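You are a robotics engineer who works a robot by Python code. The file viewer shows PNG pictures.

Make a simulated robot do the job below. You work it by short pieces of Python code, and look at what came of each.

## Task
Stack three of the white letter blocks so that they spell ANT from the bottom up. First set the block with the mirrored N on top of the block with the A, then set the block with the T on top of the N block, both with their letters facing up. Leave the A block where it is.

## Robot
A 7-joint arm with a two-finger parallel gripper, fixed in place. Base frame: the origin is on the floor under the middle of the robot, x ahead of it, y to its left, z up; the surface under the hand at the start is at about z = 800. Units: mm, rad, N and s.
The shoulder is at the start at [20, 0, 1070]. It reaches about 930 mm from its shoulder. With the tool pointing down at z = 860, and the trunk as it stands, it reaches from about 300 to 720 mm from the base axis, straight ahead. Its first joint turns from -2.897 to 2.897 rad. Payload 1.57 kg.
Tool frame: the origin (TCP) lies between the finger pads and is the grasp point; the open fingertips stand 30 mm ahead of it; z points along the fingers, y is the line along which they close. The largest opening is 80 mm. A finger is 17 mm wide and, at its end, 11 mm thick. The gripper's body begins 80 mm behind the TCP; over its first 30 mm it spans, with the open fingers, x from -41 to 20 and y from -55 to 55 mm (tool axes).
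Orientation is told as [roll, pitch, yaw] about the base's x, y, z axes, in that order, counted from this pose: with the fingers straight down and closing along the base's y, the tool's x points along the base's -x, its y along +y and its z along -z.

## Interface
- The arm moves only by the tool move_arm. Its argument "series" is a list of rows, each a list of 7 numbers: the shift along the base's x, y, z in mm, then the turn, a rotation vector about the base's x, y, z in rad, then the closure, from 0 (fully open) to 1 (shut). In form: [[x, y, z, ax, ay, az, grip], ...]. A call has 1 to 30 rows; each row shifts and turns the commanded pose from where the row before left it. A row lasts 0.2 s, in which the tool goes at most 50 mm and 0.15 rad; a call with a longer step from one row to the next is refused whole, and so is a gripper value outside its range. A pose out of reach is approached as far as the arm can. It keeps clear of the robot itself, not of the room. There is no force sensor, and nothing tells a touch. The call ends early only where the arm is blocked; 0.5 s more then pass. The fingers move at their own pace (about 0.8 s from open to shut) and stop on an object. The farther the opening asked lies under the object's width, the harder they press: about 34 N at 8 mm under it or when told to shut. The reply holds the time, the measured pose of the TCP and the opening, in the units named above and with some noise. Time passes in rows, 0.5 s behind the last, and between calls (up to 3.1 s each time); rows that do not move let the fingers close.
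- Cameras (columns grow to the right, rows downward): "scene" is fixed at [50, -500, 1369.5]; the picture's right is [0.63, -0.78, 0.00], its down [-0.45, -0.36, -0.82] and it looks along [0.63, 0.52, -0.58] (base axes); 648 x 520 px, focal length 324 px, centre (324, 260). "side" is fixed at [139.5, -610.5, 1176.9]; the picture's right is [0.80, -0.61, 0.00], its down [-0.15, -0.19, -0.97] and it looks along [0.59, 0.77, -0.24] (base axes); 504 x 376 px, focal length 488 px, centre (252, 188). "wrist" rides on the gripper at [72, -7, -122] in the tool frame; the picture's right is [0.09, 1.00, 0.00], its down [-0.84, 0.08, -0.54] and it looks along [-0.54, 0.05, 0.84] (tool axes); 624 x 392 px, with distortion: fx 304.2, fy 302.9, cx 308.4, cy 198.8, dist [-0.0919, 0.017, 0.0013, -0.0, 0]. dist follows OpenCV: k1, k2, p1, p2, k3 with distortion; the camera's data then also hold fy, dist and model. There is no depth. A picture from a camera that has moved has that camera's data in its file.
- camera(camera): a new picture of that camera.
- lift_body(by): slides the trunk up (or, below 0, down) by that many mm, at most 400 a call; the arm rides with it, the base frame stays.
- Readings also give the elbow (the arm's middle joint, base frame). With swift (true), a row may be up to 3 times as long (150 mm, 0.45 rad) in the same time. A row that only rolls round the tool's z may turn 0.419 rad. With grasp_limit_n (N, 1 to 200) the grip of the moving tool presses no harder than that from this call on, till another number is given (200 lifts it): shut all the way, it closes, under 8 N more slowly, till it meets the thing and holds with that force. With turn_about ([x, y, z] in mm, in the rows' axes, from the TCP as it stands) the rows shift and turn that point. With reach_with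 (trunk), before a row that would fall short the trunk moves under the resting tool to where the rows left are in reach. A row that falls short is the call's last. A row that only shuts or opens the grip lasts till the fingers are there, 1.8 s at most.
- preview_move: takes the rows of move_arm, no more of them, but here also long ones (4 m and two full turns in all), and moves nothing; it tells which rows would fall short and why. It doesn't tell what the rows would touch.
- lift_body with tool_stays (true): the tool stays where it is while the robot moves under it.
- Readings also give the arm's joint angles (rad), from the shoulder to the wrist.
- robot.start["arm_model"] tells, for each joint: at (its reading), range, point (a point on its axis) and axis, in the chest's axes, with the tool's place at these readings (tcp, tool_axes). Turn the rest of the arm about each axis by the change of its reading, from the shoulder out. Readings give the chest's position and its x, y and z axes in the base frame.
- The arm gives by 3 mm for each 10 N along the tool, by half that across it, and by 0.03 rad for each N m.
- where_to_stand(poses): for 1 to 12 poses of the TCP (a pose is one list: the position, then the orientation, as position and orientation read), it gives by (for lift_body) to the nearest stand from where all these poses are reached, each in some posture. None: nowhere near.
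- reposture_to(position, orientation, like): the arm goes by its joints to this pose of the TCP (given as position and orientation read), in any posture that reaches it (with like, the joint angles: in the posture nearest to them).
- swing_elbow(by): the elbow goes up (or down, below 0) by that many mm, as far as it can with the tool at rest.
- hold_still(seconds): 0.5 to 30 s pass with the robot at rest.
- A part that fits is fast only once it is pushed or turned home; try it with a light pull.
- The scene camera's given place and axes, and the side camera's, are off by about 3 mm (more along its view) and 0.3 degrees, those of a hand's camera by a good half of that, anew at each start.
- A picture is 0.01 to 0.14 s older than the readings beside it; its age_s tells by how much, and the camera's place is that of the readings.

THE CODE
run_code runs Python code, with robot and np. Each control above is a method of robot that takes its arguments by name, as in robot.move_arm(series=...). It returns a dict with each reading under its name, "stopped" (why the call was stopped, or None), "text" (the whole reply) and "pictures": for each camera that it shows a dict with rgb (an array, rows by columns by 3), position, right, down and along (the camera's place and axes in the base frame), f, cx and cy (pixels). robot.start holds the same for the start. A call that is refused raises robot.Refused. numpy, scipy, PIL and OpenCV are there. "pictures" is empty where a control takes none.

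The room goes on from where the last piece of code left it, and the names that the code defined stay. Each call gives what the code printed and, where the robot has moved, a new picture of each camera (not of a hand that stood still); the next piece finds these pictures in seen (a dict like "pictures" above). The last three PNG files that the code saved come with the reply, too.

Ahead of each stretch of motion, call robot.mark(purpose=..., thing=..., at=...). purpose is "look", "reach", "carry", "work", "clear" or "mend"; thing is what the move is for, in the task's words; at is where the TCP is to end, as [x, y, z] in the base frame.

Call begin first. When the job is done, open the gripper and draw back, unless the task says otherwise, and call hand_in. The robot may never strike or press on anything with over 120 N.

Request:
begin()

```text
The code runs in /workdir/runs/start0.
clock: 0.0
position: [419.4, 304.8, 1123.2]
orientation: [0.0, 0.001, 0.0]
width: 80.1
joint angles: [-0.578, 0.375, 0.099, 1.429, -0.037, 1.339, 0.679]
elbow: [155.0, 93.1, 1392.9]
trunk travel left (down, up): [-250.0, 230.0]
chest position: [0.4, -1.4, 1070.5]
chest axes: [[1.0, -0.0002, 0.0], [0.0002, 1.0, 0.0], [0.0, 0.0, 1.0]]
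at 0 s; pictures: scene, wrist, side
```

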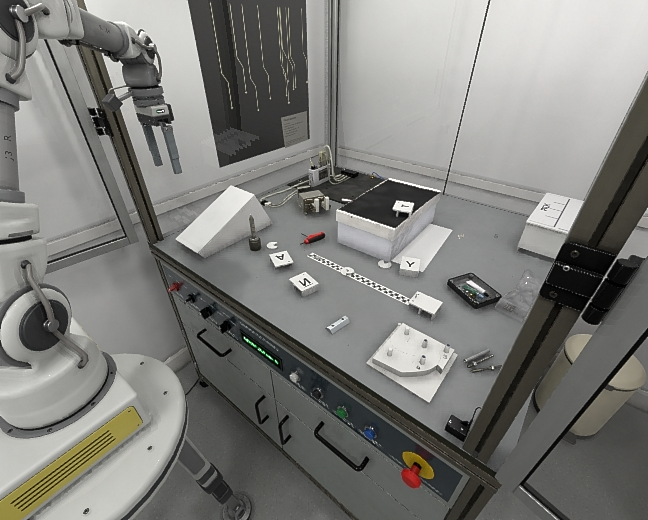

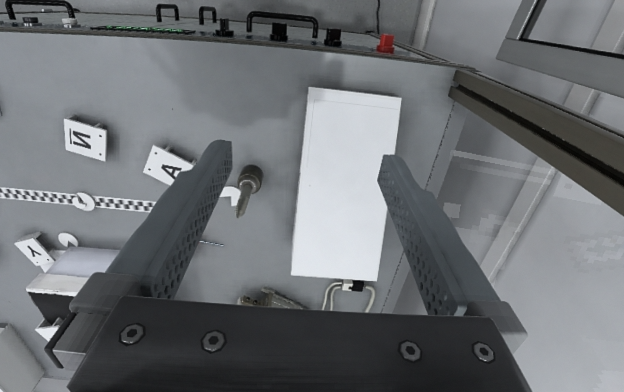

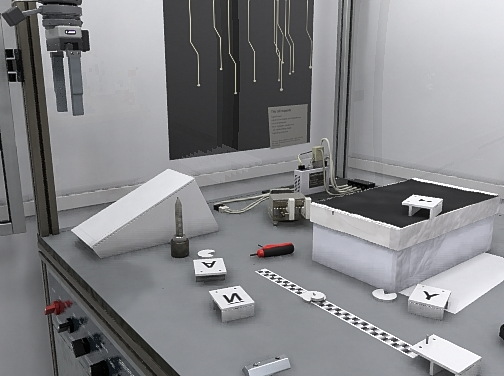

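```python
from PIL import Image
import cv2
print(robot.start.keys())
P=robot.start['pictures']
for k,v in P.items():
    print(k,{a:b for a,b in v.items() if a!='rgb'})
print(robot.start['arm_model'])
def crop(p,box,s,name):
    im=Image.fromarray(p['rgb']).crop(box)
    im=im.resize((im.width*s,im.height*s),Image.LANCZOS); im.save(name)
crop(P['scene'],(240,170,480,340),5,'a.png')
crop(P['side'],(170,170,504,376),4,'b.png')
crop(P['wrist'],(0,90,260,350),4,'c.png')
```

```text
dict_keys(['stopped', 'text', 'clock', 'position', 'orientation', 'width', 'joint angles', 'elbow', 'trunk travel left (down, up)', 'chest position', 'chest axes', 'pictures', 'arm_model'])
scene {'position': array([  50. , -500. , 1369.5]), 'right': array([ 0.6314, -0.7755,  0.    ]), 'down': array([-0.4478, -0.3646, -0.8164]), 'along': array([ 0.6331,  0.5155, -0.5774]), 'f': 323.6, 'cx': 324.0, 'cy': 260.0, 'age_s': 0.063}
wrist {'position': array([ 348.2,  297. , 1244. ]), 'right': array([-9.190e-02,  9.958e-01,  2.000e-04]), 'down': array([0.8365, 0.0772, 0.5425]), 'along': array([ 0.5402,  0.05  , -0.84  ]), 'f': 304.2, 'cx': 308.4, 'cy': 198.8, 'fy': 302.9, 'dist': array([-0.0919,  0.017 ,  0.0013, -0.    ,  0.    ]), 'model': 'radial', 'age_s': 0.037}
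side {'position': array([ 139.5, -610.5, 1176.9]), 'right': array([ 0.7958, -0.6055,  0.    ]), 'down': array([-0.1454, -0.1911, -0.9707]), 'along': array([ 0.5878,  0.7726, -0.2401]), 'f': 488.4, 'cx': 252.0, 'cy': 188.0, 'age_s': 0.125}
{'at': [-0.57823, 0.37472, 0.09861, 1.42925, -0.03683, 1.33937, 0.67858], 'range': [[-2.86234, 2.86234], [-1.46608, 2.05949], [-2.56563, 2.56563], [0.03491, 2.56563], [-2.86234, 2.86234], [-2.00713, 2.00713], [-3.00197, 3.00197]], 'point': [[20.0, 0.0, -140.0], [20.0, 0.0, 0.0], [53.1, 21.6, 100.5], [155.0, 92.1, 322.6], [244.4, 162.5, 330.9], [419.6, 303.8, 277.8], [419.6, 303.8, 207.8]], 'axis': [[0.0, 0.0, -1.0], [-0.5465, 0.8375, 0.0], [0.3066, 0.2, 0.9306], [-0.6206, 0.7833, 0.0361], [0.7577, 0.6109, -0.2294], [-0.6276, 0.7785, 0.0002], [-0.0001, 0.0002, -1.0]], 'slides': [False, False, False, False, False, False, False], 'tcp': [419.6, 303.8, 52.8], 'tool_axes': [[-1.0, 0.0001, 0.0001], [0.0001, 1.0, 0.0002], [-0.0001, 0.0002, -1.0]]}
at 0 s; pictures: a.png, b.png, c.png
```

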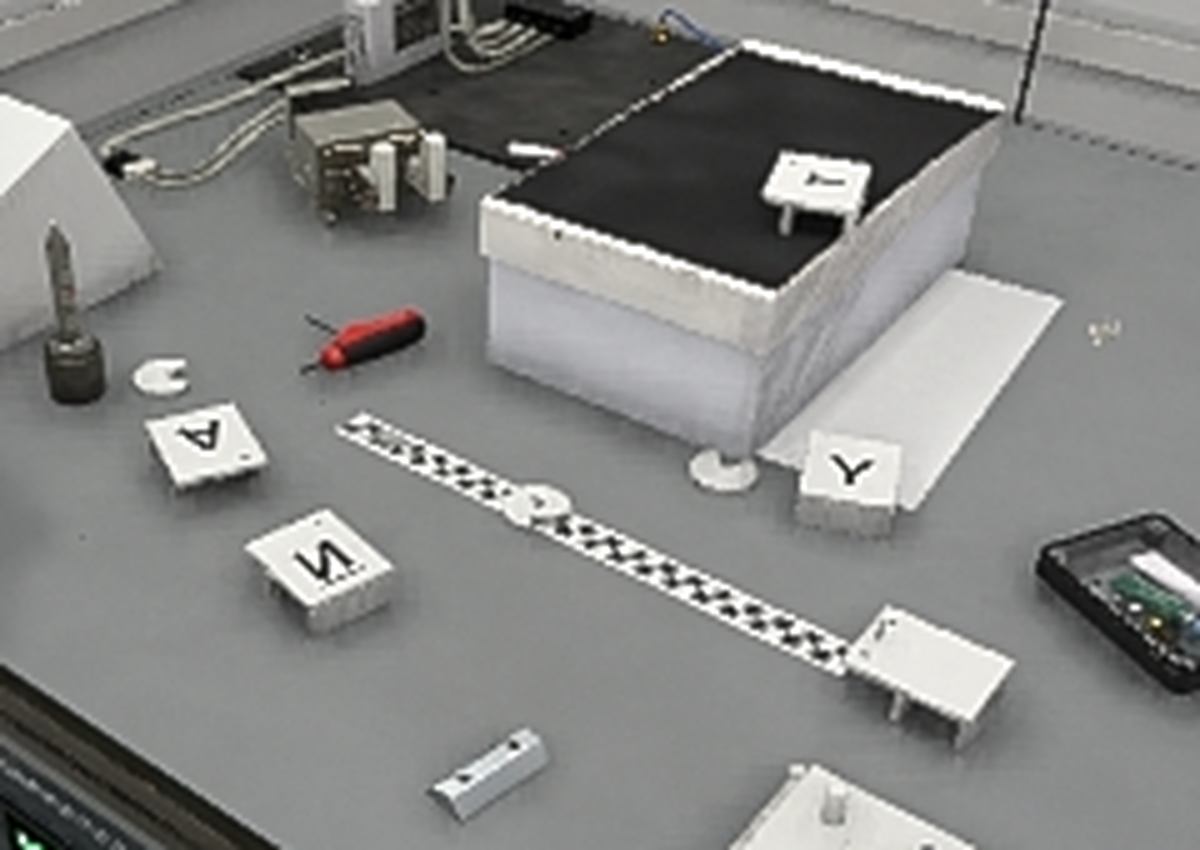

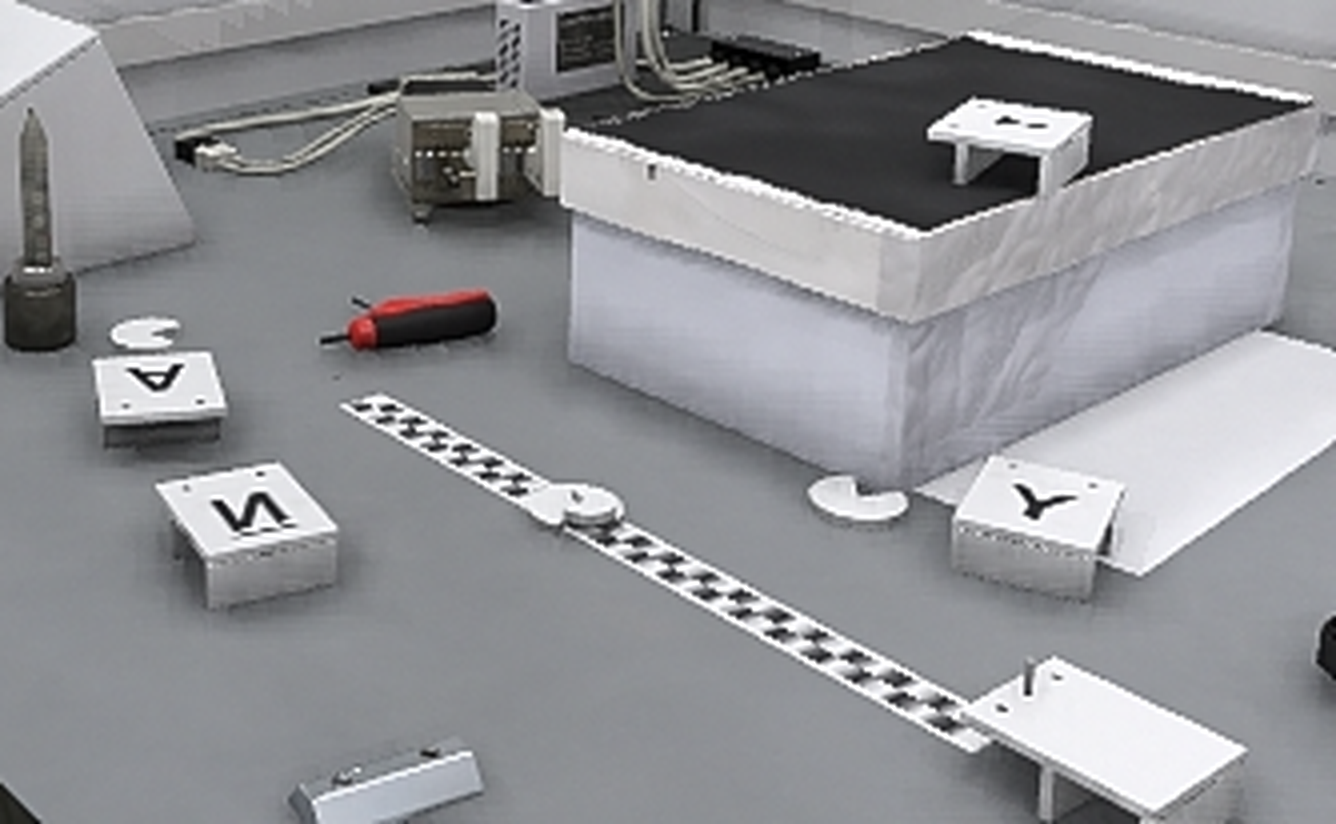

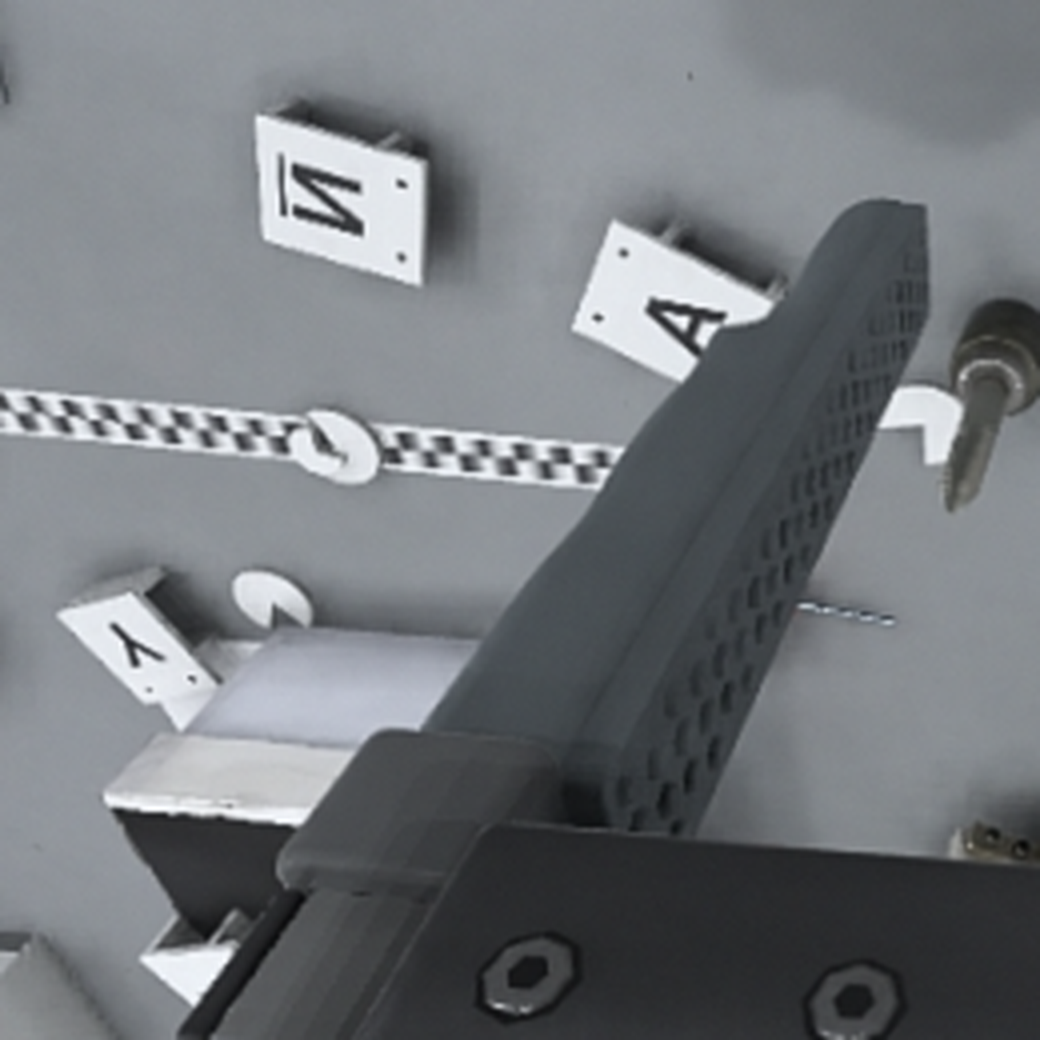

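```python
def avg(cam,n=6):
    ps=[robot.camera(camera=cam)['pictures'][cam] for i in range(n)]
    p=dict(ps[0]); p['rgb']=np.mean([q['rgb'].astype(float) for q in ps],0).round().astype(np.uint8)
    for k in ['position','right','down','along']: p[k]=np.mean([q[k] for q in ps],0)
    return p
S0=avg('scene');D0=avg('side');W0=avg('wrist')
from PIL import ImageDraw
def gcrop(p,box,s,step=5,pts=None):
    im=Image.fromarray(p['rgb']).crop(box)
    im=im.resize((im.width*s,im.height*s),Image.BICUBIC)
    d=ImageDraw.Draw(im)
    for x in range((box[0]//step+1)*step,box[2],step):
        X=(x-box[0]+.5)*s; d.line([(X,0),(X,6)],fill=(255,0,0)); 
        if x%(2*step)==0: d.text((X-8,7),str(x),fill=(255,0,0))
    for y in range((box[1]//step+1)*step,box[3],step):
        Y=(y-box[1]+.5)*s; d.line([(0,Y),(6,Y)],fill=(255,0,0)); 
        if y%(2*step)==0: d.text((7,Y-5),str(y),fill=(255,0,0))
    if pts is not None:
        for u,v in pts:
            X=(u-box[0]+.5)*s;Y=(v-box[1]+.5)*s
            d.ellipse([X-2,Y-2,X+2,Y+2],fill=(255,0,0))
    return im
def hcat(ims,name):
    W=sum(i.width for i in ims);H=max(i.height for i in ims)
    o=Image.new('RGB',(W,H));x=0
    for i in ims: o.paste(i,(x,0));x+=i.width
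    o.save(name)
hcat([gcrop(S0,(260,240,330,305),10),gcrop(D0,(185,250,265,330),9)],'a.png')
hcat([gcrop(S0,(385,190,425,225),16),gcrop(D0,(395,185,450,230),14)],'b.png')
hcat([gcrop(W0,(55,105,205,200),9)],'c.png')
print(W0['position'])
```

```text
[ 348.2  297.  1244. ]
at 0 s; pictures: a.png, b.png, c.png
```

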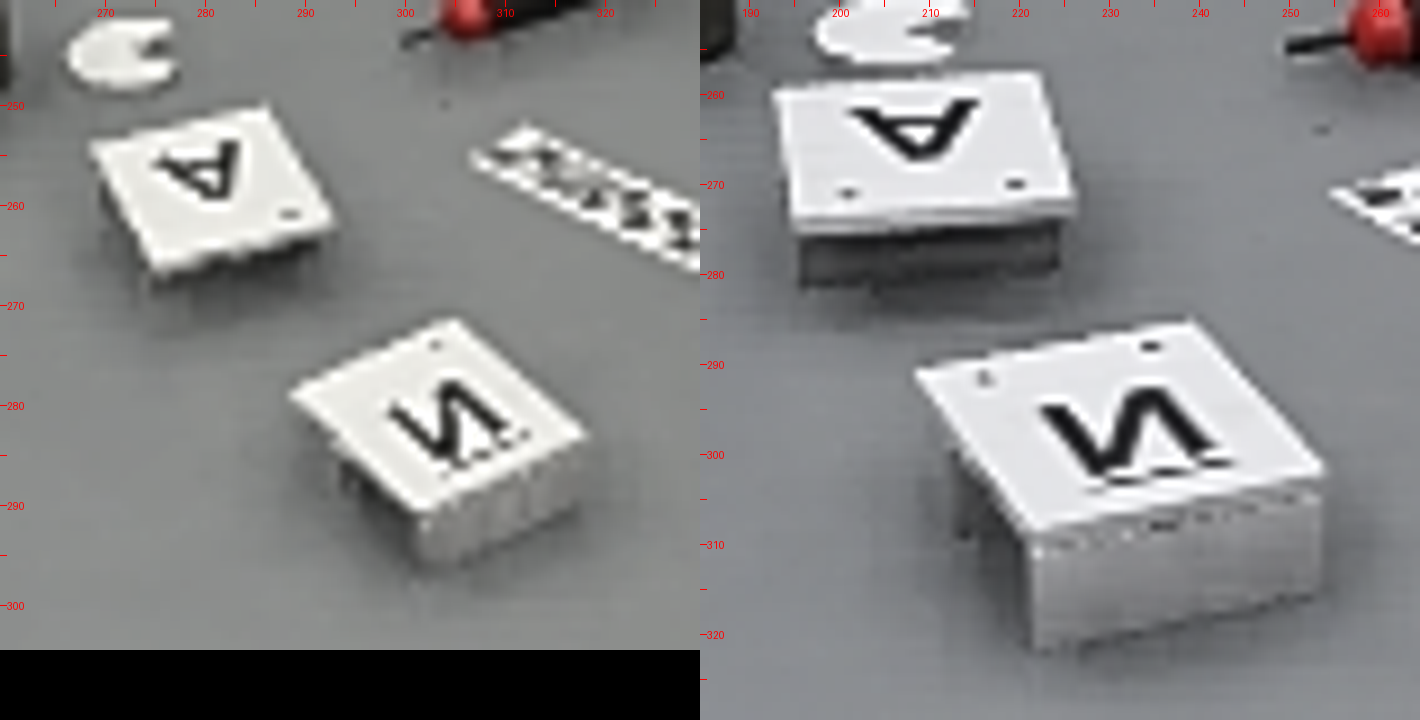

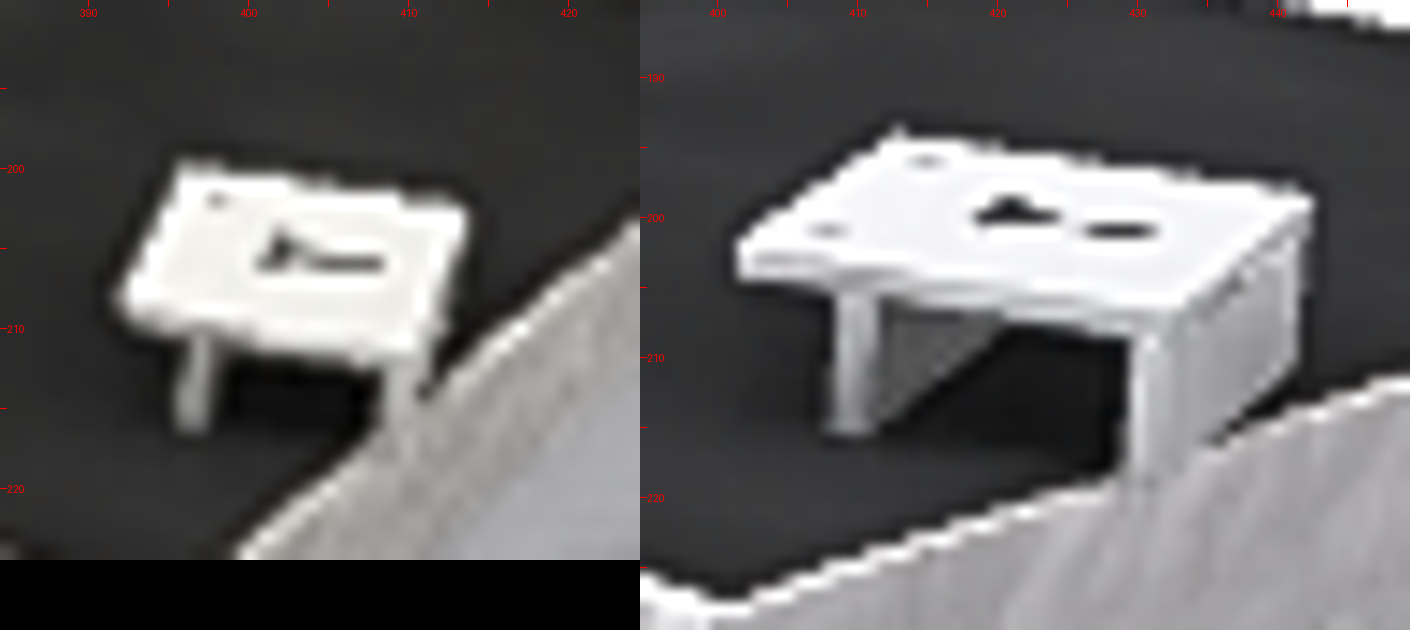

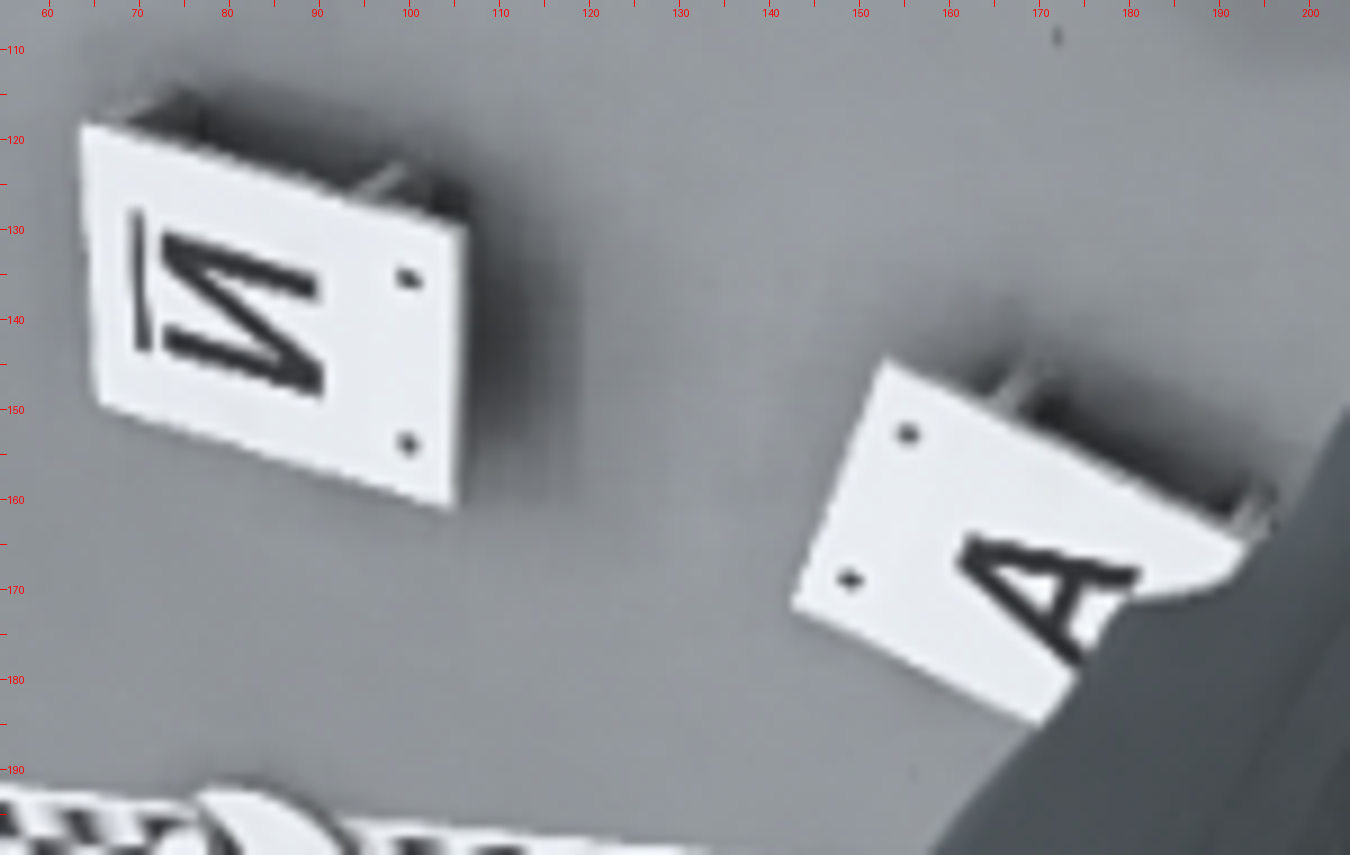

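```python
from scipy.spatial.transform import Rotation as Rot
from scipy.optimize import least_squares
np.set_printoptions(precision=2,suppress=True,linewidth=150)
def Kof(p): return np.array([[p['f'],0,p['cx']],[0,p.get('fy',p['f']),p['cy']],[0,0,1.]])
def Rof(p):
    R=np.array([p['right'],p['down'],p['along']],float); U,_,V=np.linalg.svd(R); return U@V
def ray(p,uv):
    x=cv2.undistortPoints(np.array([[uv]],float),Kof(p),np.array(p.get('dist',np.zeros(5)),float))[0,0]
    d=Rof(p).T@np.array([x[0],x[1],1]); return np.array(p['position'],float),d/np.linalg.norm(d)
def proj(p,X):
    X=np.atleast_2d(np.array(X,float)); c=(X-p['position'])@Rof(p).T
    return cv2.projectPoints(c,np.zeros(3),np.zeros(3),Kof(p),np.array(p.get('dist',np.zeros(5)),float))[0][:,0]
def onz(p,uv,z):
    o,d=ray(p,uv); return o+d*(z-o[2])/d[2]
def tri(obs):
    A=np.zeros((3,3));b=np.zeros(3)
    for p,uv in obs:
        o,d=ray(p,uv);M=np.eye(3)-np.outer(d,d);A+=M;b+=M@o
    X=np.linalg.solve(A,b)
    return X,[ (proj(p,X)[0]-uv).round(1).tolist() for p,uv in obs]
def uvc(box,s,X,Y,x0=0): return (box[0]+(X-x0)/s-.5,box[1]+Y/s-.5)
sA=lambda X,Y:uvc((260,240),10,X,Y); dA=lambda X,Y:uvc((185,250),9,X,Y,700); wA=lambda X,Y:uvc((55,105),9,X,Y)
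sT=lambda X,Y:uvc((385,190),16,X,Y); dT=lambda X,Y:uvc((395,185),14,X,Y,640)
N={'tl':[(S0,sA(288,395)),(D0,dA(913,371)),(W0,wA(464,228))],
'tr':[(S0,sA(455,317)),(D0,dA(1192,319)),(W0,wA(455,510))],
'br':[(S0,sA(590,433)),(D0,dA(1328,468)),(W0,wA(97,404))],
'bl':[(S0,sA(418,513)),(D0,dA(1030,530)),(W0,wA(80,122))],
'blfoot':[(S0,sA(420,572)),(D0,dA(1033,652))]}
A={'tr':[(S0,sA(155,268)),(D0,dA(792,218)),(W0,wA(885,356))],
'tl':[(S0,sA(336,222)),(D0,dA(1076,197)),(W0,wA(790,606))],
'bl':[(S0,sA(266,104)),(D0,dA(1038,71))],
'br':[(S0,sA(88,146)),(D0,dA(772,92)),(W0,wA(1250,548))]}
T={'tl':[(S0,sT(115,295)),(D0,dT(733,245))],
'tr':[(S0,sT(180,160)),(D0,dT(897,132))],
'br':[(S0,sT(470,205)),(D0,dT(1316,196))],
'bl':[(S0,sT(420,345)),(D0,dT(1172,308))],
'foot':[(S0,sT(192,433)),(D0,dT(855,437))]}
for n,B in (('N',N),('A',A),('T',T)):
    for k,o in B.items(): print(n,k,*tri(o))
print('box',tri([(S0,(240+775/5-.5,170+291/5-.5)),(D0,(170+920/4-.5,170+235/4-.5))]))
print('box',tri([(S0,(240+484/5-.5,170+200/5-.5)),(D0,(170+562/4-.5,170+130/4-.5))]))
print('box',tri([(S0,(240+1003/5-.5,170+105/5-.5)),(D0,(170+1312/4-.5,170+100/4-.5))]))
print('box',tri([(S0,(240+745/5-.5,170+42/5-.5)),(D0,(170+970/4-.5,170+35/4-.5))]))
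print('spike',tri([(S0,(240+55/5-.5,170+222/5-.5)),(D0,(170+32/4-.5,170+106/4-.5)),(W0,(955/4-.5,90+512/4-.5))]))
print('tape',tri([(S0,sA(470,158)),(D0,dA(1328,192))]))
print('speck',tri([(S0,sA(445,103)),(D0,dA(1322,130))]))
```

```text
N tl [522.45   9.64 823.67] [[-0.1, -1.2], [0.0, 1.7], [-0.3, -0.6]]
N tr [574.74  -4.18 825.12] [[-0.1, -0.9], [0.3, 1.1], [-0.2, -0.7]]
N br [558.94 -66.09 825.12] [[-0.2, -0.8], [0.4, 1.2], [-0.2, -0.5]]
N bl [506.91 -52.37 824.57] [[-0.0, -0.9], [0.4, 1.1], [-0.1, -0.9]]
N blfoot [503.39 -55.97 806.24] [[0.2, -0.2], [-0.3, 0.3]]
A tr [539.59  79.37 824.39] [[-0.1, -1.2], [0.4, 1.4], [-0.2, -1.0]]
A tl [588.57  54.05 824.94] [[0.1, -1.2], [0.2, 1.3], [-0.1, -1.1]]
A bl [609.71 101.54 832.36] [[0.4, -0.3], [-0.6, 0.5]]
A br [570.03 138.81 824.57] [[0.2, -1.0], [0.3, 0.9], [0.1, -1.4]]
T tl [ 850.05 -108.09  945.03] [[0.6, -0.4], [-1.0, 0.6]]
T tr [908.8  -89.88 946.24] [[0.8, -0.5], [-1.4, 0.8]]
T br [ 922.96 -143.06  946.93] [[0.7, -0.4], [-1.1, 0.6]]
T bl [ 860.92 -163.24  947.78] [[0.5, -0.3], [-0.8, 0.5]]
T foot [ 847.22 -129.15  925.1 ] [[0.8, -0.5], [-1.4, 0.8]]
box (array([ 786.02, -155.03,  922.62]), [[0.3, -0.2], [-0.5, 0.3]])
box (array([764.82,  32.32, 928.53]), [[0.4, -0.3], [-0.7, 0.5]])
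box (array([1101.49, -154.43,  928.65]), [[0.5, -0.3], [-0.9, 0.5]])
box (array([1097.81,   42.39,  926.74]), [[0.6, -0.4], [-0.9, 0.5]])
spike (array([590.4 , 226.45, 924.23]), [[-0.3, -1.5], [0.2, 1.9], [-0.6, -0.7]])
tape (array([651.2 ,  57.15, 809.85]), [[0.4, -0.3], [-0.7, 0.5]])
speck (array([669.6 ,  83.67, 809.8 ]), [[0.4, -0.4], [-0.8, 0.6]])
at 0 s; pictures: none, as the robot has not moved
```

```python
def corr(p,v):
    q=dict(p); q['position']=np.array(p['position'])+v[:3]
    R=Rof(p)@Rot.from_rotvec(v[3:6]).as_matrix().T
    q['right'],q['down'],q['along']=R; return q
def corner(pose,k,W,L):
    # pose x,y,ztop,yaw of the letter's right direction
    sx={'l':-1,'r':1}[k[1]];sy={'t':1,'b':-1}[k[0]]
    c,s=np.cos(pose[3]),np.sin(pose[3]); a,b=sx*W/2,sy*L/2
    return np.array([pose[0]+c*a-s*b,pose[1]+s*a+c*b,pose[2]])
extra=[[(S0,(240+775/5-.5,170+291/5-.5)),(D0,(170+920/4-.5,170+235/4-.5))],
[(S0,(240+1003/5-.5,170+105/5-.5)),(D0,(170+1312/4-.5,170+100/4-.5))],
[(S0,(240+55/5-.5,170+222/5-.5)),(D0,(170+32/4-.5,170+106/4-.5)),(W0,(955/4-.5,90+512/4-.5))],
[(S0,sA(445,103)),(D0,dA(1322,130))],N['blfoot'],T['foot'],
[(S0,(240+765/5-.5,170+484/5-.5))][:0]+[(S0,(240+810/5-.5,170+431/5-.5)),(D0,(170+995/4-.5,170+456/4-.5)),(W0,(217/4-.5,90+684/4-.5))],
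[(S0,(240+799/5-.5,170+492/5-.5)),(D0,(170+952/4-.5,170+517/4-.5)),(W0,(133/4-.5,90+590/4-.5))],
[(S0,(240+896/5-.5,170+503/5-.5)),(D0,(170+1096/4-.5,170+546/4-.5)),(W0,(57/4-.5,90+614/4-.5))]]
X0=np.array([tri(o)[0] for o in extra])
def res(v):
    cams={id(S0):corr(S0,v[0:6]),id(D0):corr(D0,v[6:12]),id(W0):corr(W0,v[12:18])}
    W,L,zt=v[18:21]
    poses={'N':[v[21],v[22],zt,v[23]],'A':[v[24],v[25],zt,v[26]],'T':v[27:31]}
    r=[]
    for n,B in (('N',N),('A',A),('T',T)):
        for k,o in B.items():
            if len(k)!=2: continue
            X=corner(poses[n],k,W,L)
            for p,uv in o: r+=list((proj(cams[id(p)],X)[0]-uv)/0.4)
    for X,o in zip(v[31:].reshape(-1,3),extra):
        for p,uv in o: r+=list((proj(cams[id(p)],X)[0]-uv)/0.7)
    for i,(sp,sr) in enumerate([(3,.005),(3,.005),(1.7,.003)]):
        r+=list(v[6*i:6*i+3]/sp)+list(v[6*i+3:6*i+6]/sr)
    return np.array(r)
v0=np.r_[np.zeros(18),54,64,824,541,-28,-.25,578,96,2.67,880,-125,945,.25,X0.ravel()]
sol=least_squares(res,v0,x_scale='jac');v=sol.x
sd=np.sqrt(np.diag(np.linalg.inv(sol.jac.T@sol.jac)))
print(sol.cost,len(sol.fun))
print(v[:18].reshape(3,6)*[1,1,1,57.3,57.3,57.3]);print(v[18:31]);print(sd[18:31]);print(np.degrees(v[[23,26,30]]));print(v[31:].reshape(-1,3))
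Sc,Dc,Wc=corr(S0,v[0:6]),corr(D0,v[6:12]),corr(W0,v[12:18])
cS,cD,cW=v[0:6].copy(),v[6:12].copy(),v[12:18].copy()
R0=np.diag([-1.,1,-1])
def Rtool(yaw,tilt): return (Rot.from_euler('z',yaw)*Rot.from_euler('y',-tilt))
for tilt in (40,45,50,55,60):
    R=Rtool(v[30],np.radians(tilt)); z=R.apply([0,0,-1])
    tcp=np.array([v[27],v[28],v[29]-4])-18*z
    print(tilt,tcp,robot.where_to_stand(poses=[list(map(float,tcp))+list(map(float,R.as_euler('xyz')))])['text'])
```

```text
99.62606519227583 124
[[-2.13  0.37  1.93  0.07 -0.08 -0.16]
 [ 1.2   0.16  3.2  -0.05  0.72 -0.29]
 [ 0.3  -0.17 -1.65  0.14  0.06  0.21]]
[  55.15   62.98  822.36  542.77  -26.48   -0.25  581.34   97.46    2.66  925.57 -106.84  928.58    0.23]
[0.4  0.42 2.64 2.26 1.82 0.01 2.4  1.84 0.01 5.84 3.41 3.36 0.01]
[-14.46 152.21  13.29]
[[ 810.81 -142.51  908.51]
 [1158.62 -134.89  905.83]
 [ 592.86  228.34  922.11]
 [ 687.46  101.47  795.23]
 [ 510.92  -46.98  797.25]
 [ 878.65 -114.24  909.46]
 [ 817.74 -180.15  820.12]
 [ 758.2  -201.96  819.53]
 [ 779.06 -251.04  820.66]]
40 [ 914.31 -109.5   938.37] by: None
45 [ 913.19 -109.77  937.31] by: None
50 [ 912.15 -110.01  936.15] by: None
55 [ 911.22 -110.23  934.91] by: None
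60 [ 910.4  -110.43  933.58] by: None
at 0 s; pictures: scene, wrist, side
```

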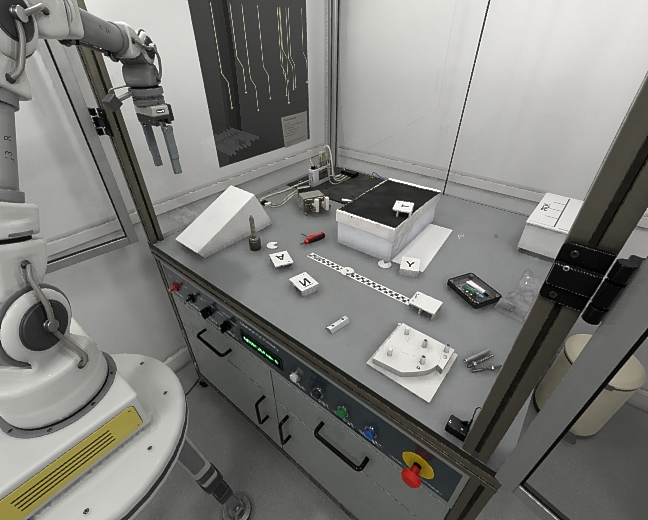

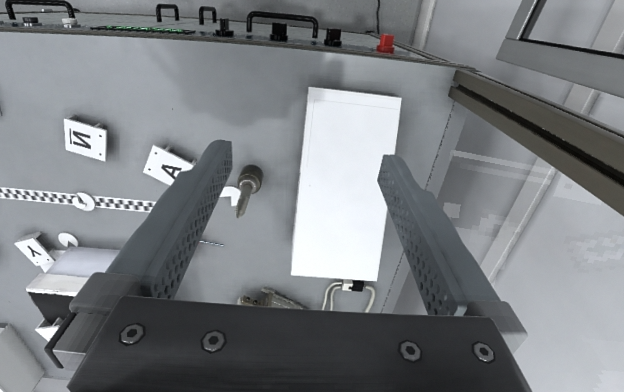

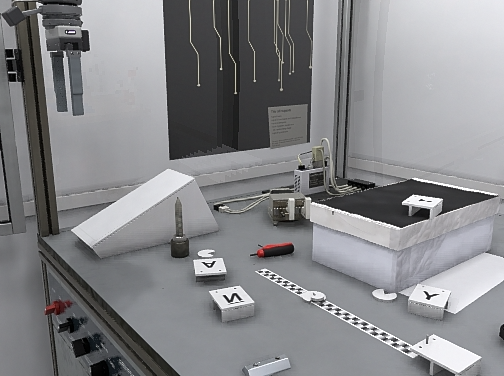

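```python
def res2(v,show=False):
    cams={id(S0):corr(S0,v[0:6]),id(D0):corr(D0,v[6:12]),id(W0):corr(W0,v[12:18])}
    r=[]
    for i,(n,B) in enumerate((('N',N),('A',A),('T',T))):
        b=v[18+6*i:24+6*i]
        for k,o in B.items():
            if len(k)!=2: continue
            X=corner(b[:4],k,b[4],b[5])
            e=[(proj(cams[id(p)],X)[0]-uv) for p,uv in o]
            if show: print(n,k,np.round(e,1).tolist())
            r+=list(np.ravel(e)/0.4)
    for X,o in zip(v[36:].reshape(-1,3),extra):
        e=[(proj(cams[id(p)],X)[0]-uv) for p,uv in o]
        if show: print(X,np.round(e,1).tolist())
        r+=list(np.ravel(e)/0.7)
    for i,(sp,sr) in enumerate([(3,.004),(3,.004),(1.7,.0025)]):
        r+=list(v[6*i:6*i+3]/sp)+list(v[6*i+3:6*i+6]/sr)
    return np.array(r)
v0=np.r_[np.zeros(18),541,-28,824,-.25,54,64,578,96,824,2.67,54,64,880,-125,945,.25,54,64,X0.ravel()]
sol=least_squares(res2,v0,x_scale='jac');v=sol.x
sd=np.sqrt(np.diag(np.linalg.inv(sol.jac.T@sol.jac)))
print(sol.cost,len(sol.fun));res2(v,True)
print(v[:18].reshape(3,6)*[1,1,1,57.3,57.3,57.3]);print(v[18:36].reshape(3,6)*[1,1,1,57.3,1,1]);print(sd[18:36].reshape(3,6)*[1,1,1,57.3,1,1])
Sc,Dc,Wc=corr(S0,v[0:6]),corr(D0,v[6:12]),corr(W0,v[12:18])
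```

```text
12.82751900570234 124
N tl [[0.0, -0.4], [-0.2, -0.0], [-0.6, 0.5]]
N tr [[-0.1, 0.1], [0.1, 0.1], [0.3, -0.0]]
N br [[-0.2, 0.2], [0.2, 0.2], [0.3, 0.0]]
N bl [[0.0, 0.1], [-0.0, -0.1], [-0.0, -0.3]]
A tr [[-0.1, -0.2], [0.0, 0.0], [-0.1, 0.0]]
A tl [[0.1, -0.2], [0.1, 0.1], [0.1, -0.2]]
A bl [[-0.0, 0.1], [0.0, -0.0]]
A br [[0.2, 0.0], [0.1, -0.4], [0.1, -0.3]]
T tl [[0.1, 0.1], [-0.1, -0.3]]
T tr [[0.4, -0.1], [-0.2, 0.2]]
T br [[-0.0, -0.2], [0.0, -0.0]]
T bl [[-0.3, -0.0], [0.2, 0.2]]
[ 795.74 -151.07  917.38] [[-0.4, 0.3], [0.2, -0.2]]
[1114.54 -151.61  923.66] [[-0.2, 0.1], [0.1, -0.1]]
[592.36 226.92 923.35] [[-0.5, -0.2], [-0.2, 0.7], [-0.2, 0.4]]
[682.24  94.68 801.08] [[0.1, -0.0], [-0.0, 0.0]]
[511.52 -48.07 798.15] [[-0.2, 0.2], [0.1, -0.1]]
[ 859.11 -125.    919.99] [[0.3, -0.2], [-0.2, 0.1]]
[ 814.57 -181.02  824.79] [[0.8, 0.1], [-0.4, -0.0], [0.1, 0.0]]
[ 755.45 -202.96  823.85] [[0.1, 0.1], [-0.1, 0.1], [-0.0, 0.2]]
[ 775.9  -251.72  825.36] [[-0.1, 0.6], [-0.1, -0.0], [-0.1, 0.4]]
[[-0.89 -0.71  1.6   0.2   0.02 -0.24]
 [ 2.08  0.83 -2.13 -0.06  0.07 -0.05]
 [-0.38 -0.04  0.17 -0.01  0.03  0.07]]
[[ 542.05  -28.7   824.02  -14.44   54.17   64.08]
 [ 581.12   96.06  824.    152.61   55.54   66.78]
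 [ 897.69 -122.03  941.57   17.49   65.15   54.79]]
[[2.11 1.9  2.57 0.33 0.49 0.55]
 [2.29 1.85 2.79 0.39 0.56 0.72]
 [5.9  3.52 3.21 0.64 1.99 0.74]]
at 0 s; pictures: none, as the robot has not moved
```

```python
bN,bA,bT=v[18:36].reshape(3,6).copy()
for yaw in (17.5,10):
  for tilt in (50,55,60,65,70,75):
    R=Rtool(np.radians(yaw),np.radians(tilt)); z=R.apply([0,0,-1])
    tcp=np.array([bT[0],bT[1],bT[2]-3])-20*z
    print(yaw,tilt,tcp,robot.where_to_stand(poses=[list(map(float,tcp))+list(map(float,R.as_euler('xyz')))])['text'])
hcat([gcrop(S0,(90,20,200,185),5),gcrop(D0,(0,0,110,125),6)],'a.png')
gcrop(S0,(330,170,460,285),9).save('b.png')
```

```text
17.5 50 [ 883.08 -126.64  951.43] by: None
17.5 55 [ 882.07 -126.96  950.05] by: None
17.5 60 [ 881.18 -127.24  948.57] by: None
17.5 65 [ 880.41 -127.49  947.03] by: None
17.5 70 [ 879.77 -127.69  945.42] by: None
17.5 75 [ 879.27 -127.84  943.75] by: None
10 50 [ 882.61 -124.7   951.43] by: None
10 55 [ 881.56 -124.88  950.05] by: None
10 60 [ 880.64 -125.04  948.57] by: None
10 65 [ 879.84 -125.18  947.03] by: None
10 70 [ 879.19 -125.3   945.42] by: None
10 75 [ 878.67 -125.39  943.75] by: -100.0
at 0 s; pictures: scene, wrist, side, a.png, b.png
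```

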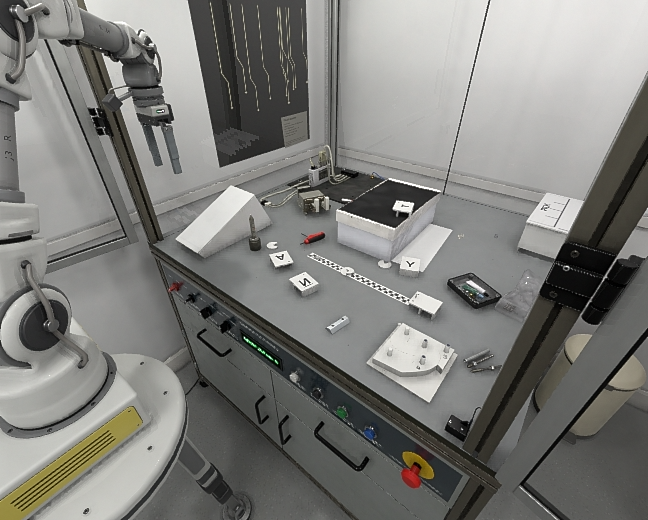

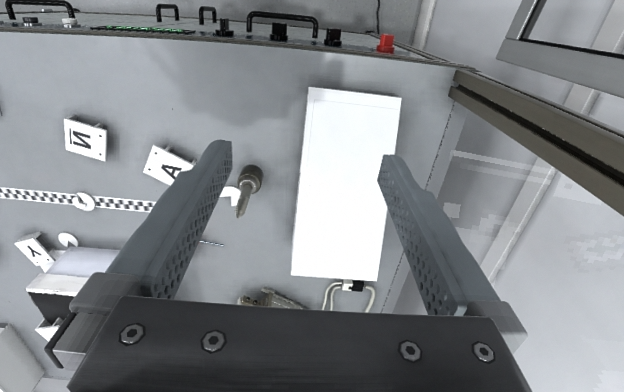

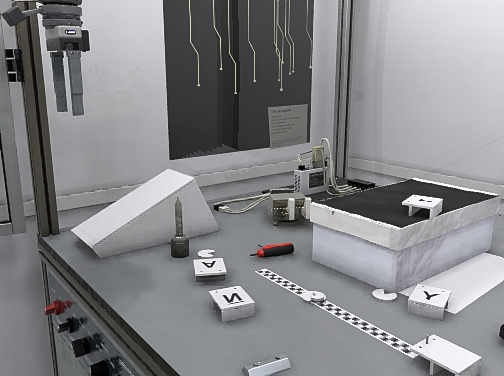

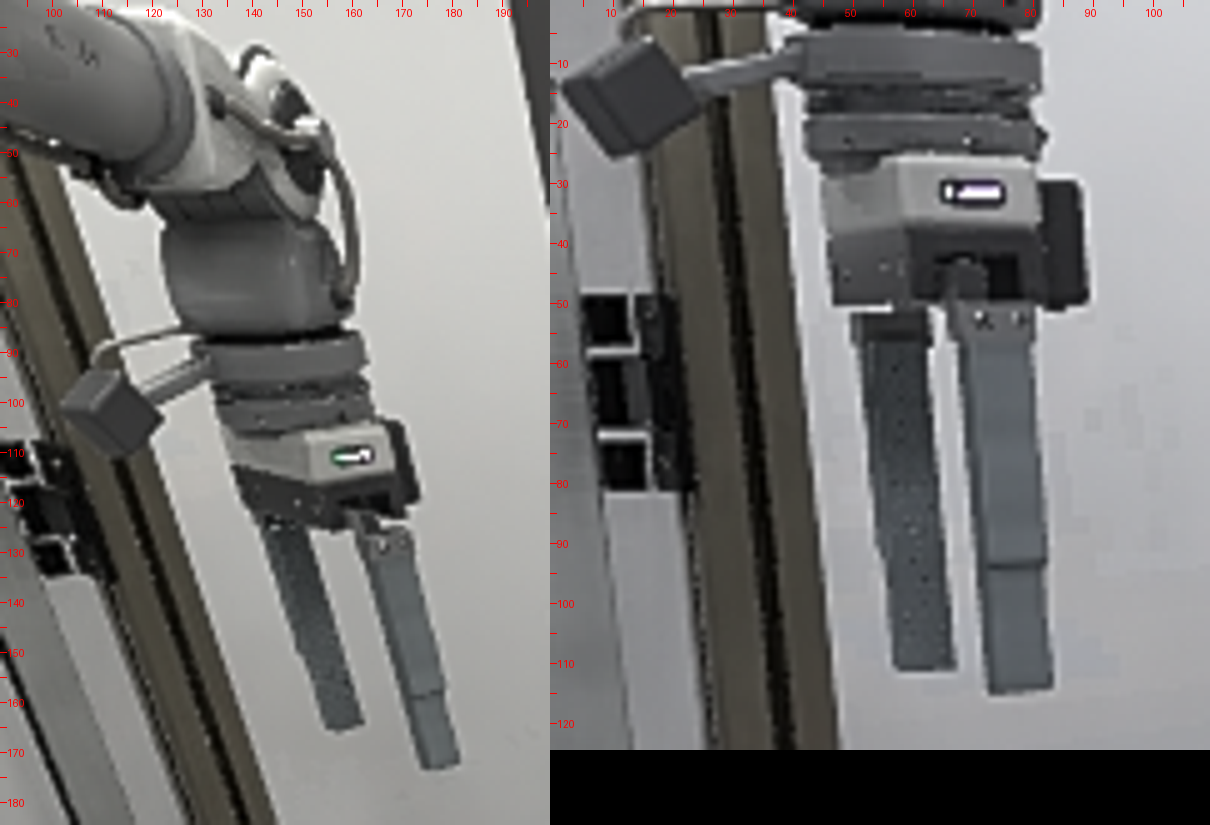

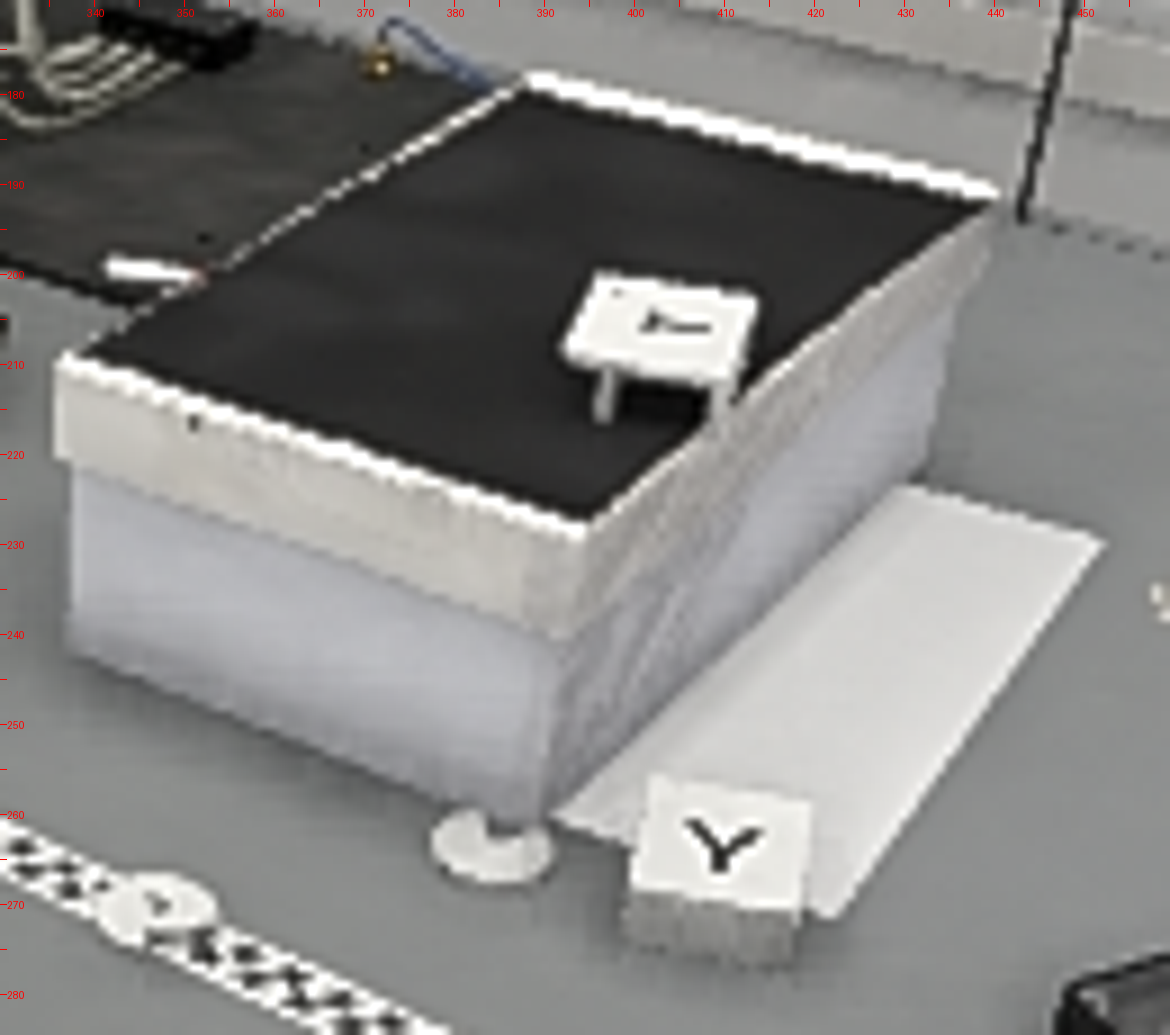

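```python
AM=robot.start['arm_model']
q0=np.array(AM['at']);PT=np.array(AM['point']);AX=np.array(AM['axis']);AX/=np.linalg.norm(AX,axis=1)[:,None];RG=np.array(AM['range'])
def fk(q,chest=np.array([0,0,1070.])):
    R=np.eye(3);t=np.zeros(3);pts=[]
    for i in range(7):
        pts.append(R@PT[i]+t+chest)
        Ri=Rot.from_rotvec(AX[i]*(q[i]-q0[i])).as_matrix()
        t=t+R@(PT[i]-Ri@PT[i]);R=R@Ri
    return R@np.array(AM['tcp'])+t+chest,R@np.array(AM['tool_axes']).T,np.array(pts)
for q4 in (0.035,.1,.2,.3,.4,.5):
    p,R,pts=fk([0,np.pi/2,0,q4,0,0,0]); print(q4,np.linalg.norm(pts[5]-pts[1]),p,pts[3],pts[5])
def wristd(tcp,R): 
    w=tcp-225*R.apply([0,0,-1]); return w,np.hypot(w[0]-20,w[1])
for yaw in (17.5,10):
  for tilt in (50,55,60,65,70,75):
    R=Rtool(np.radians(yaw),np.radians(tilt)); z=R.apply([0,0,-1])
    tcp=np.array([bT[0],bT[1],bT[2]-3])-20*z
    print(yaw,tilt,wristd(tcp,R))
st=robot.start
cur=np.array(st['position'])
for tilt in (60,65,70):
    R=Rtool(np.radians(17),np.radians(tilt)); z=R.apply([0,0,-1])
    tcp=np.array([bT[0],bT[1],bT[2]-3])-20*z
    print(robot.preview_move(series=[list(map(float,np.r_[tcp-cur,R.as_rotvec(),0]))])['text'])
```

```text
0.035 701.2119876885106 [ 945.97   -0.14 1050.19] [ 380.02   -0.03 1035.86] [ 721.11   -0.07 1058.05]
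0.1 702.6619807835409 [ 945.71   -0.13 1013.4 ] [ 380.02   -0.03 1035.86] [ 721.83   -0.07 1035.85]
0.2 703.4444875919545 [940.64  -0.13 957.03] [ 380.02   -0.03 1035.86] [ 720.12   -0.07 1001.73]
0.3 702.4701459479923 [929.97  -0.12 901.46] [ 380.02   -0.03 1035.86] [715.02  -0.06 967.94]
0.4 699.7413970267319 [913.8   -0.12 847.23] [ 380.02   -0.03 1035.86] [706.56  -0.06 934.84]
0.5 695.2650777760806 [892.31  -0.11 794.88] [ 380.02   -0.03 1035.86] [694.85  -0.06 902.74]
17.5 50 (array([ 718.7 , -178.47, 1096.06]), np.float64(721.1336136666696))
17.5 55 (array([ 706.29, -182.38, 1079.1 ]), np.float64(710.1119653535046))
17.5 60 (array([ 695.34, -185.84, 1061.07]), np.float64(700.4408571027635))
17.5 65 (array([ 685.93, -188.81, 1042.12]), np.float64(692.1738965562645))
17.5 70 (array([ 678.13, -191.26, 1022.37]), np.float64(685.3546181846577))
17.5 75 (array([ 672.  , -193.2 , 1001.99]), np.float64(680.0171975586137))
10 50 (array([ 712.86, -154.63, 1096.06]), np.float64(709.9088516627686))
10 55 (array([ 700.05, -156.88, 1079.1 ]), np.float64(697.9128055471615))
10 60 (array([ 688.74, -158.88, 1061.07]), np.float64(687.3556519090192))
10 65 (array([ 679.02, -160.59, 1042.12]), np.float64(678.3070275525538))
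10 70 (array([ 670.97, -162.01, 1022.37]), np.float64(670.8253348695946))
10 75 (array([ 664.64, -163.13, 1001.99]), np.float64(664.9578818902244))
every row is in reach
every row is in reach
every row is in reach
at 0 s; pictures: scene, wrist, side
```

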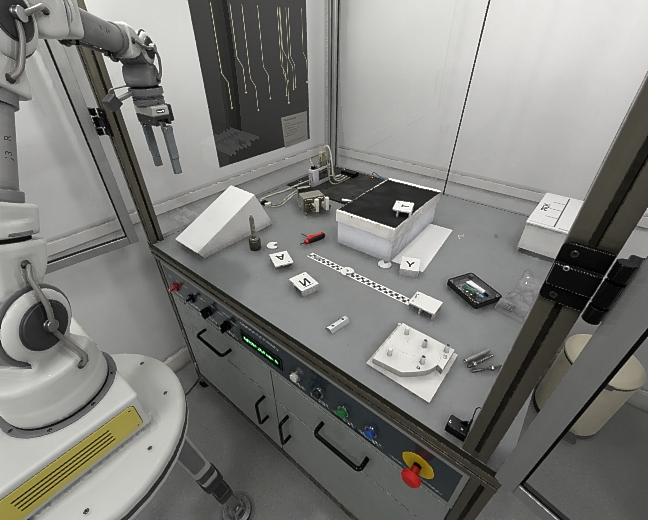

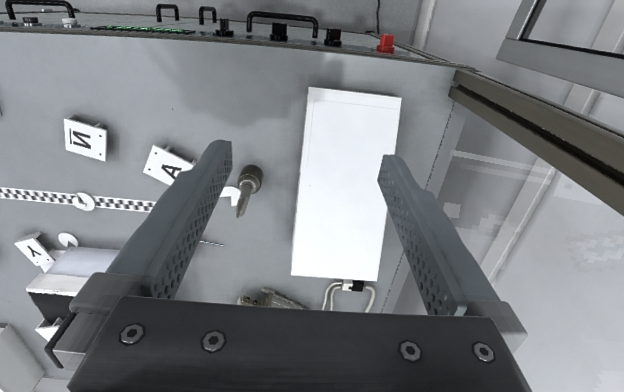

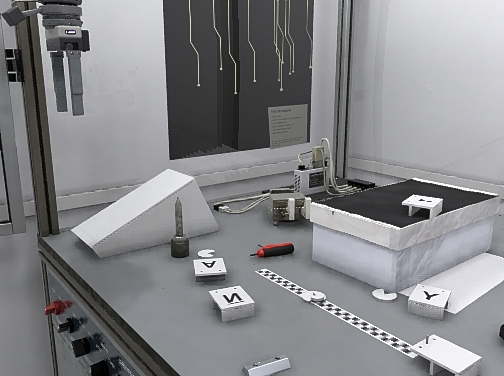

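```python
cmd={'p':np.array([419.6,304.6,1123.2]),'R':Rot.identity(),'g':0.}
from scipy.spatial.transform import Slerp
from scipy.interpolate import CubicSpline
def plan(way,vmax=42,wmax=0.12,ease=True,g=None,start=None,nmin=2):
    # way: list of (pos,Rot); smooth path through them; returns rows
    st=start or cmd
    ps=np.array([st['p']]+[np.array(w[0],float) for w in way]); Rs=Rot.concatenate([st['R']]+[w[1] for w in way])
    seg=[max(np.linalg.norm(ps[i+1]-ps[i])/vmax,(Rs[i+1]*Rs[i].inv()).magnitude()/wmax,1e-3) for i in range(len(ps)-1)]
    t=np.r_[0,np.cumsum(seg)]; sl=Slerp(t,Rs)
    n=max(nmin,int(np.ceil(t[-1]+(1.5 if ease else 0))))
    while True:
        w=np.ones(n)
        if ease and n>=4: w[0]=.5;w[-1]=.35;w[-2]=.75
        s=np.r_[0,np.cumsum(w)]/w.sum()*t[-1]; s[-1]=t[-1]
        Pp=np.array([np.interp(s,t,ps[:,k]) for k in range(3)]).T; Rr=sl(s)
        rows=[]
        for i in range(n):
            gg=st['g'] if g is None else st['g']+(g-st['g'])*min(1,(i+1)/max(1,min(n,4)))
            rows.append([float(x) for x in np.r_[Pp[i+1]-Pp[i],(Rr[i+1]*Rr[i].inv()).as_rotvec(),gg]])
        a=np.array(rows)
        if np.linalg.norm(a[:,:3],axis=1).max()<=49 and np.linalg.norm(a[:,3:6],axis=1).max()<=.145: return rows
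        n+=1
def run(rows,**kw):
    r=robot.move_arm(series=rows,**kw)
    for row in rows:
        cmd['p']=cmd['p']+row[:3]; cmd['R']=Rot.from_rotvec(row[3:6])*cmd['R']; cmd['g']=row[6]
    print(r['text']); print('cmd',cmd['p'],cmd['R'].as_euler('xyz').round(3).tolist())
    return r
RN=Rtool(bN[3],0)
hov=[bN[0],bN[1],895]
rows=plan([(hov,RN)])
print(len(rows),robot.preview_move(series=rows)['text'])
robot.mark(purpose='reach',thing='block with the mirrored N',at=[float(x) for x in hov])
r=run(rows)
```

```text
12 every row is in reach
clock: 2.9
position: [543.6, -28.9, 895.0]
orientation: [0.002, -0.001, -0.251]
width: 80.1
joint angles: [0.009, 0.681, -0.066, 1.649, 0.059, 0.813, 0.15]
elbow: [272.8, -3.9, 1327.3]
joints allow a turn about the tool's z of: [3.491, -4.014]
trunk travel left (down, up): [-250.0, 230.0]
chest position: [0.4, -1.5, 1070.5]
chest axes: [[1.0, 0.0, 0.0], [0.0, 1.0, 0.0002], [0.0, -0.0002, 1.0]]
cmd [542.05 -28.7  895.  ] [0.0, 0.0, -0.252]
at 3 s; pictures: scene, wrist, side
```

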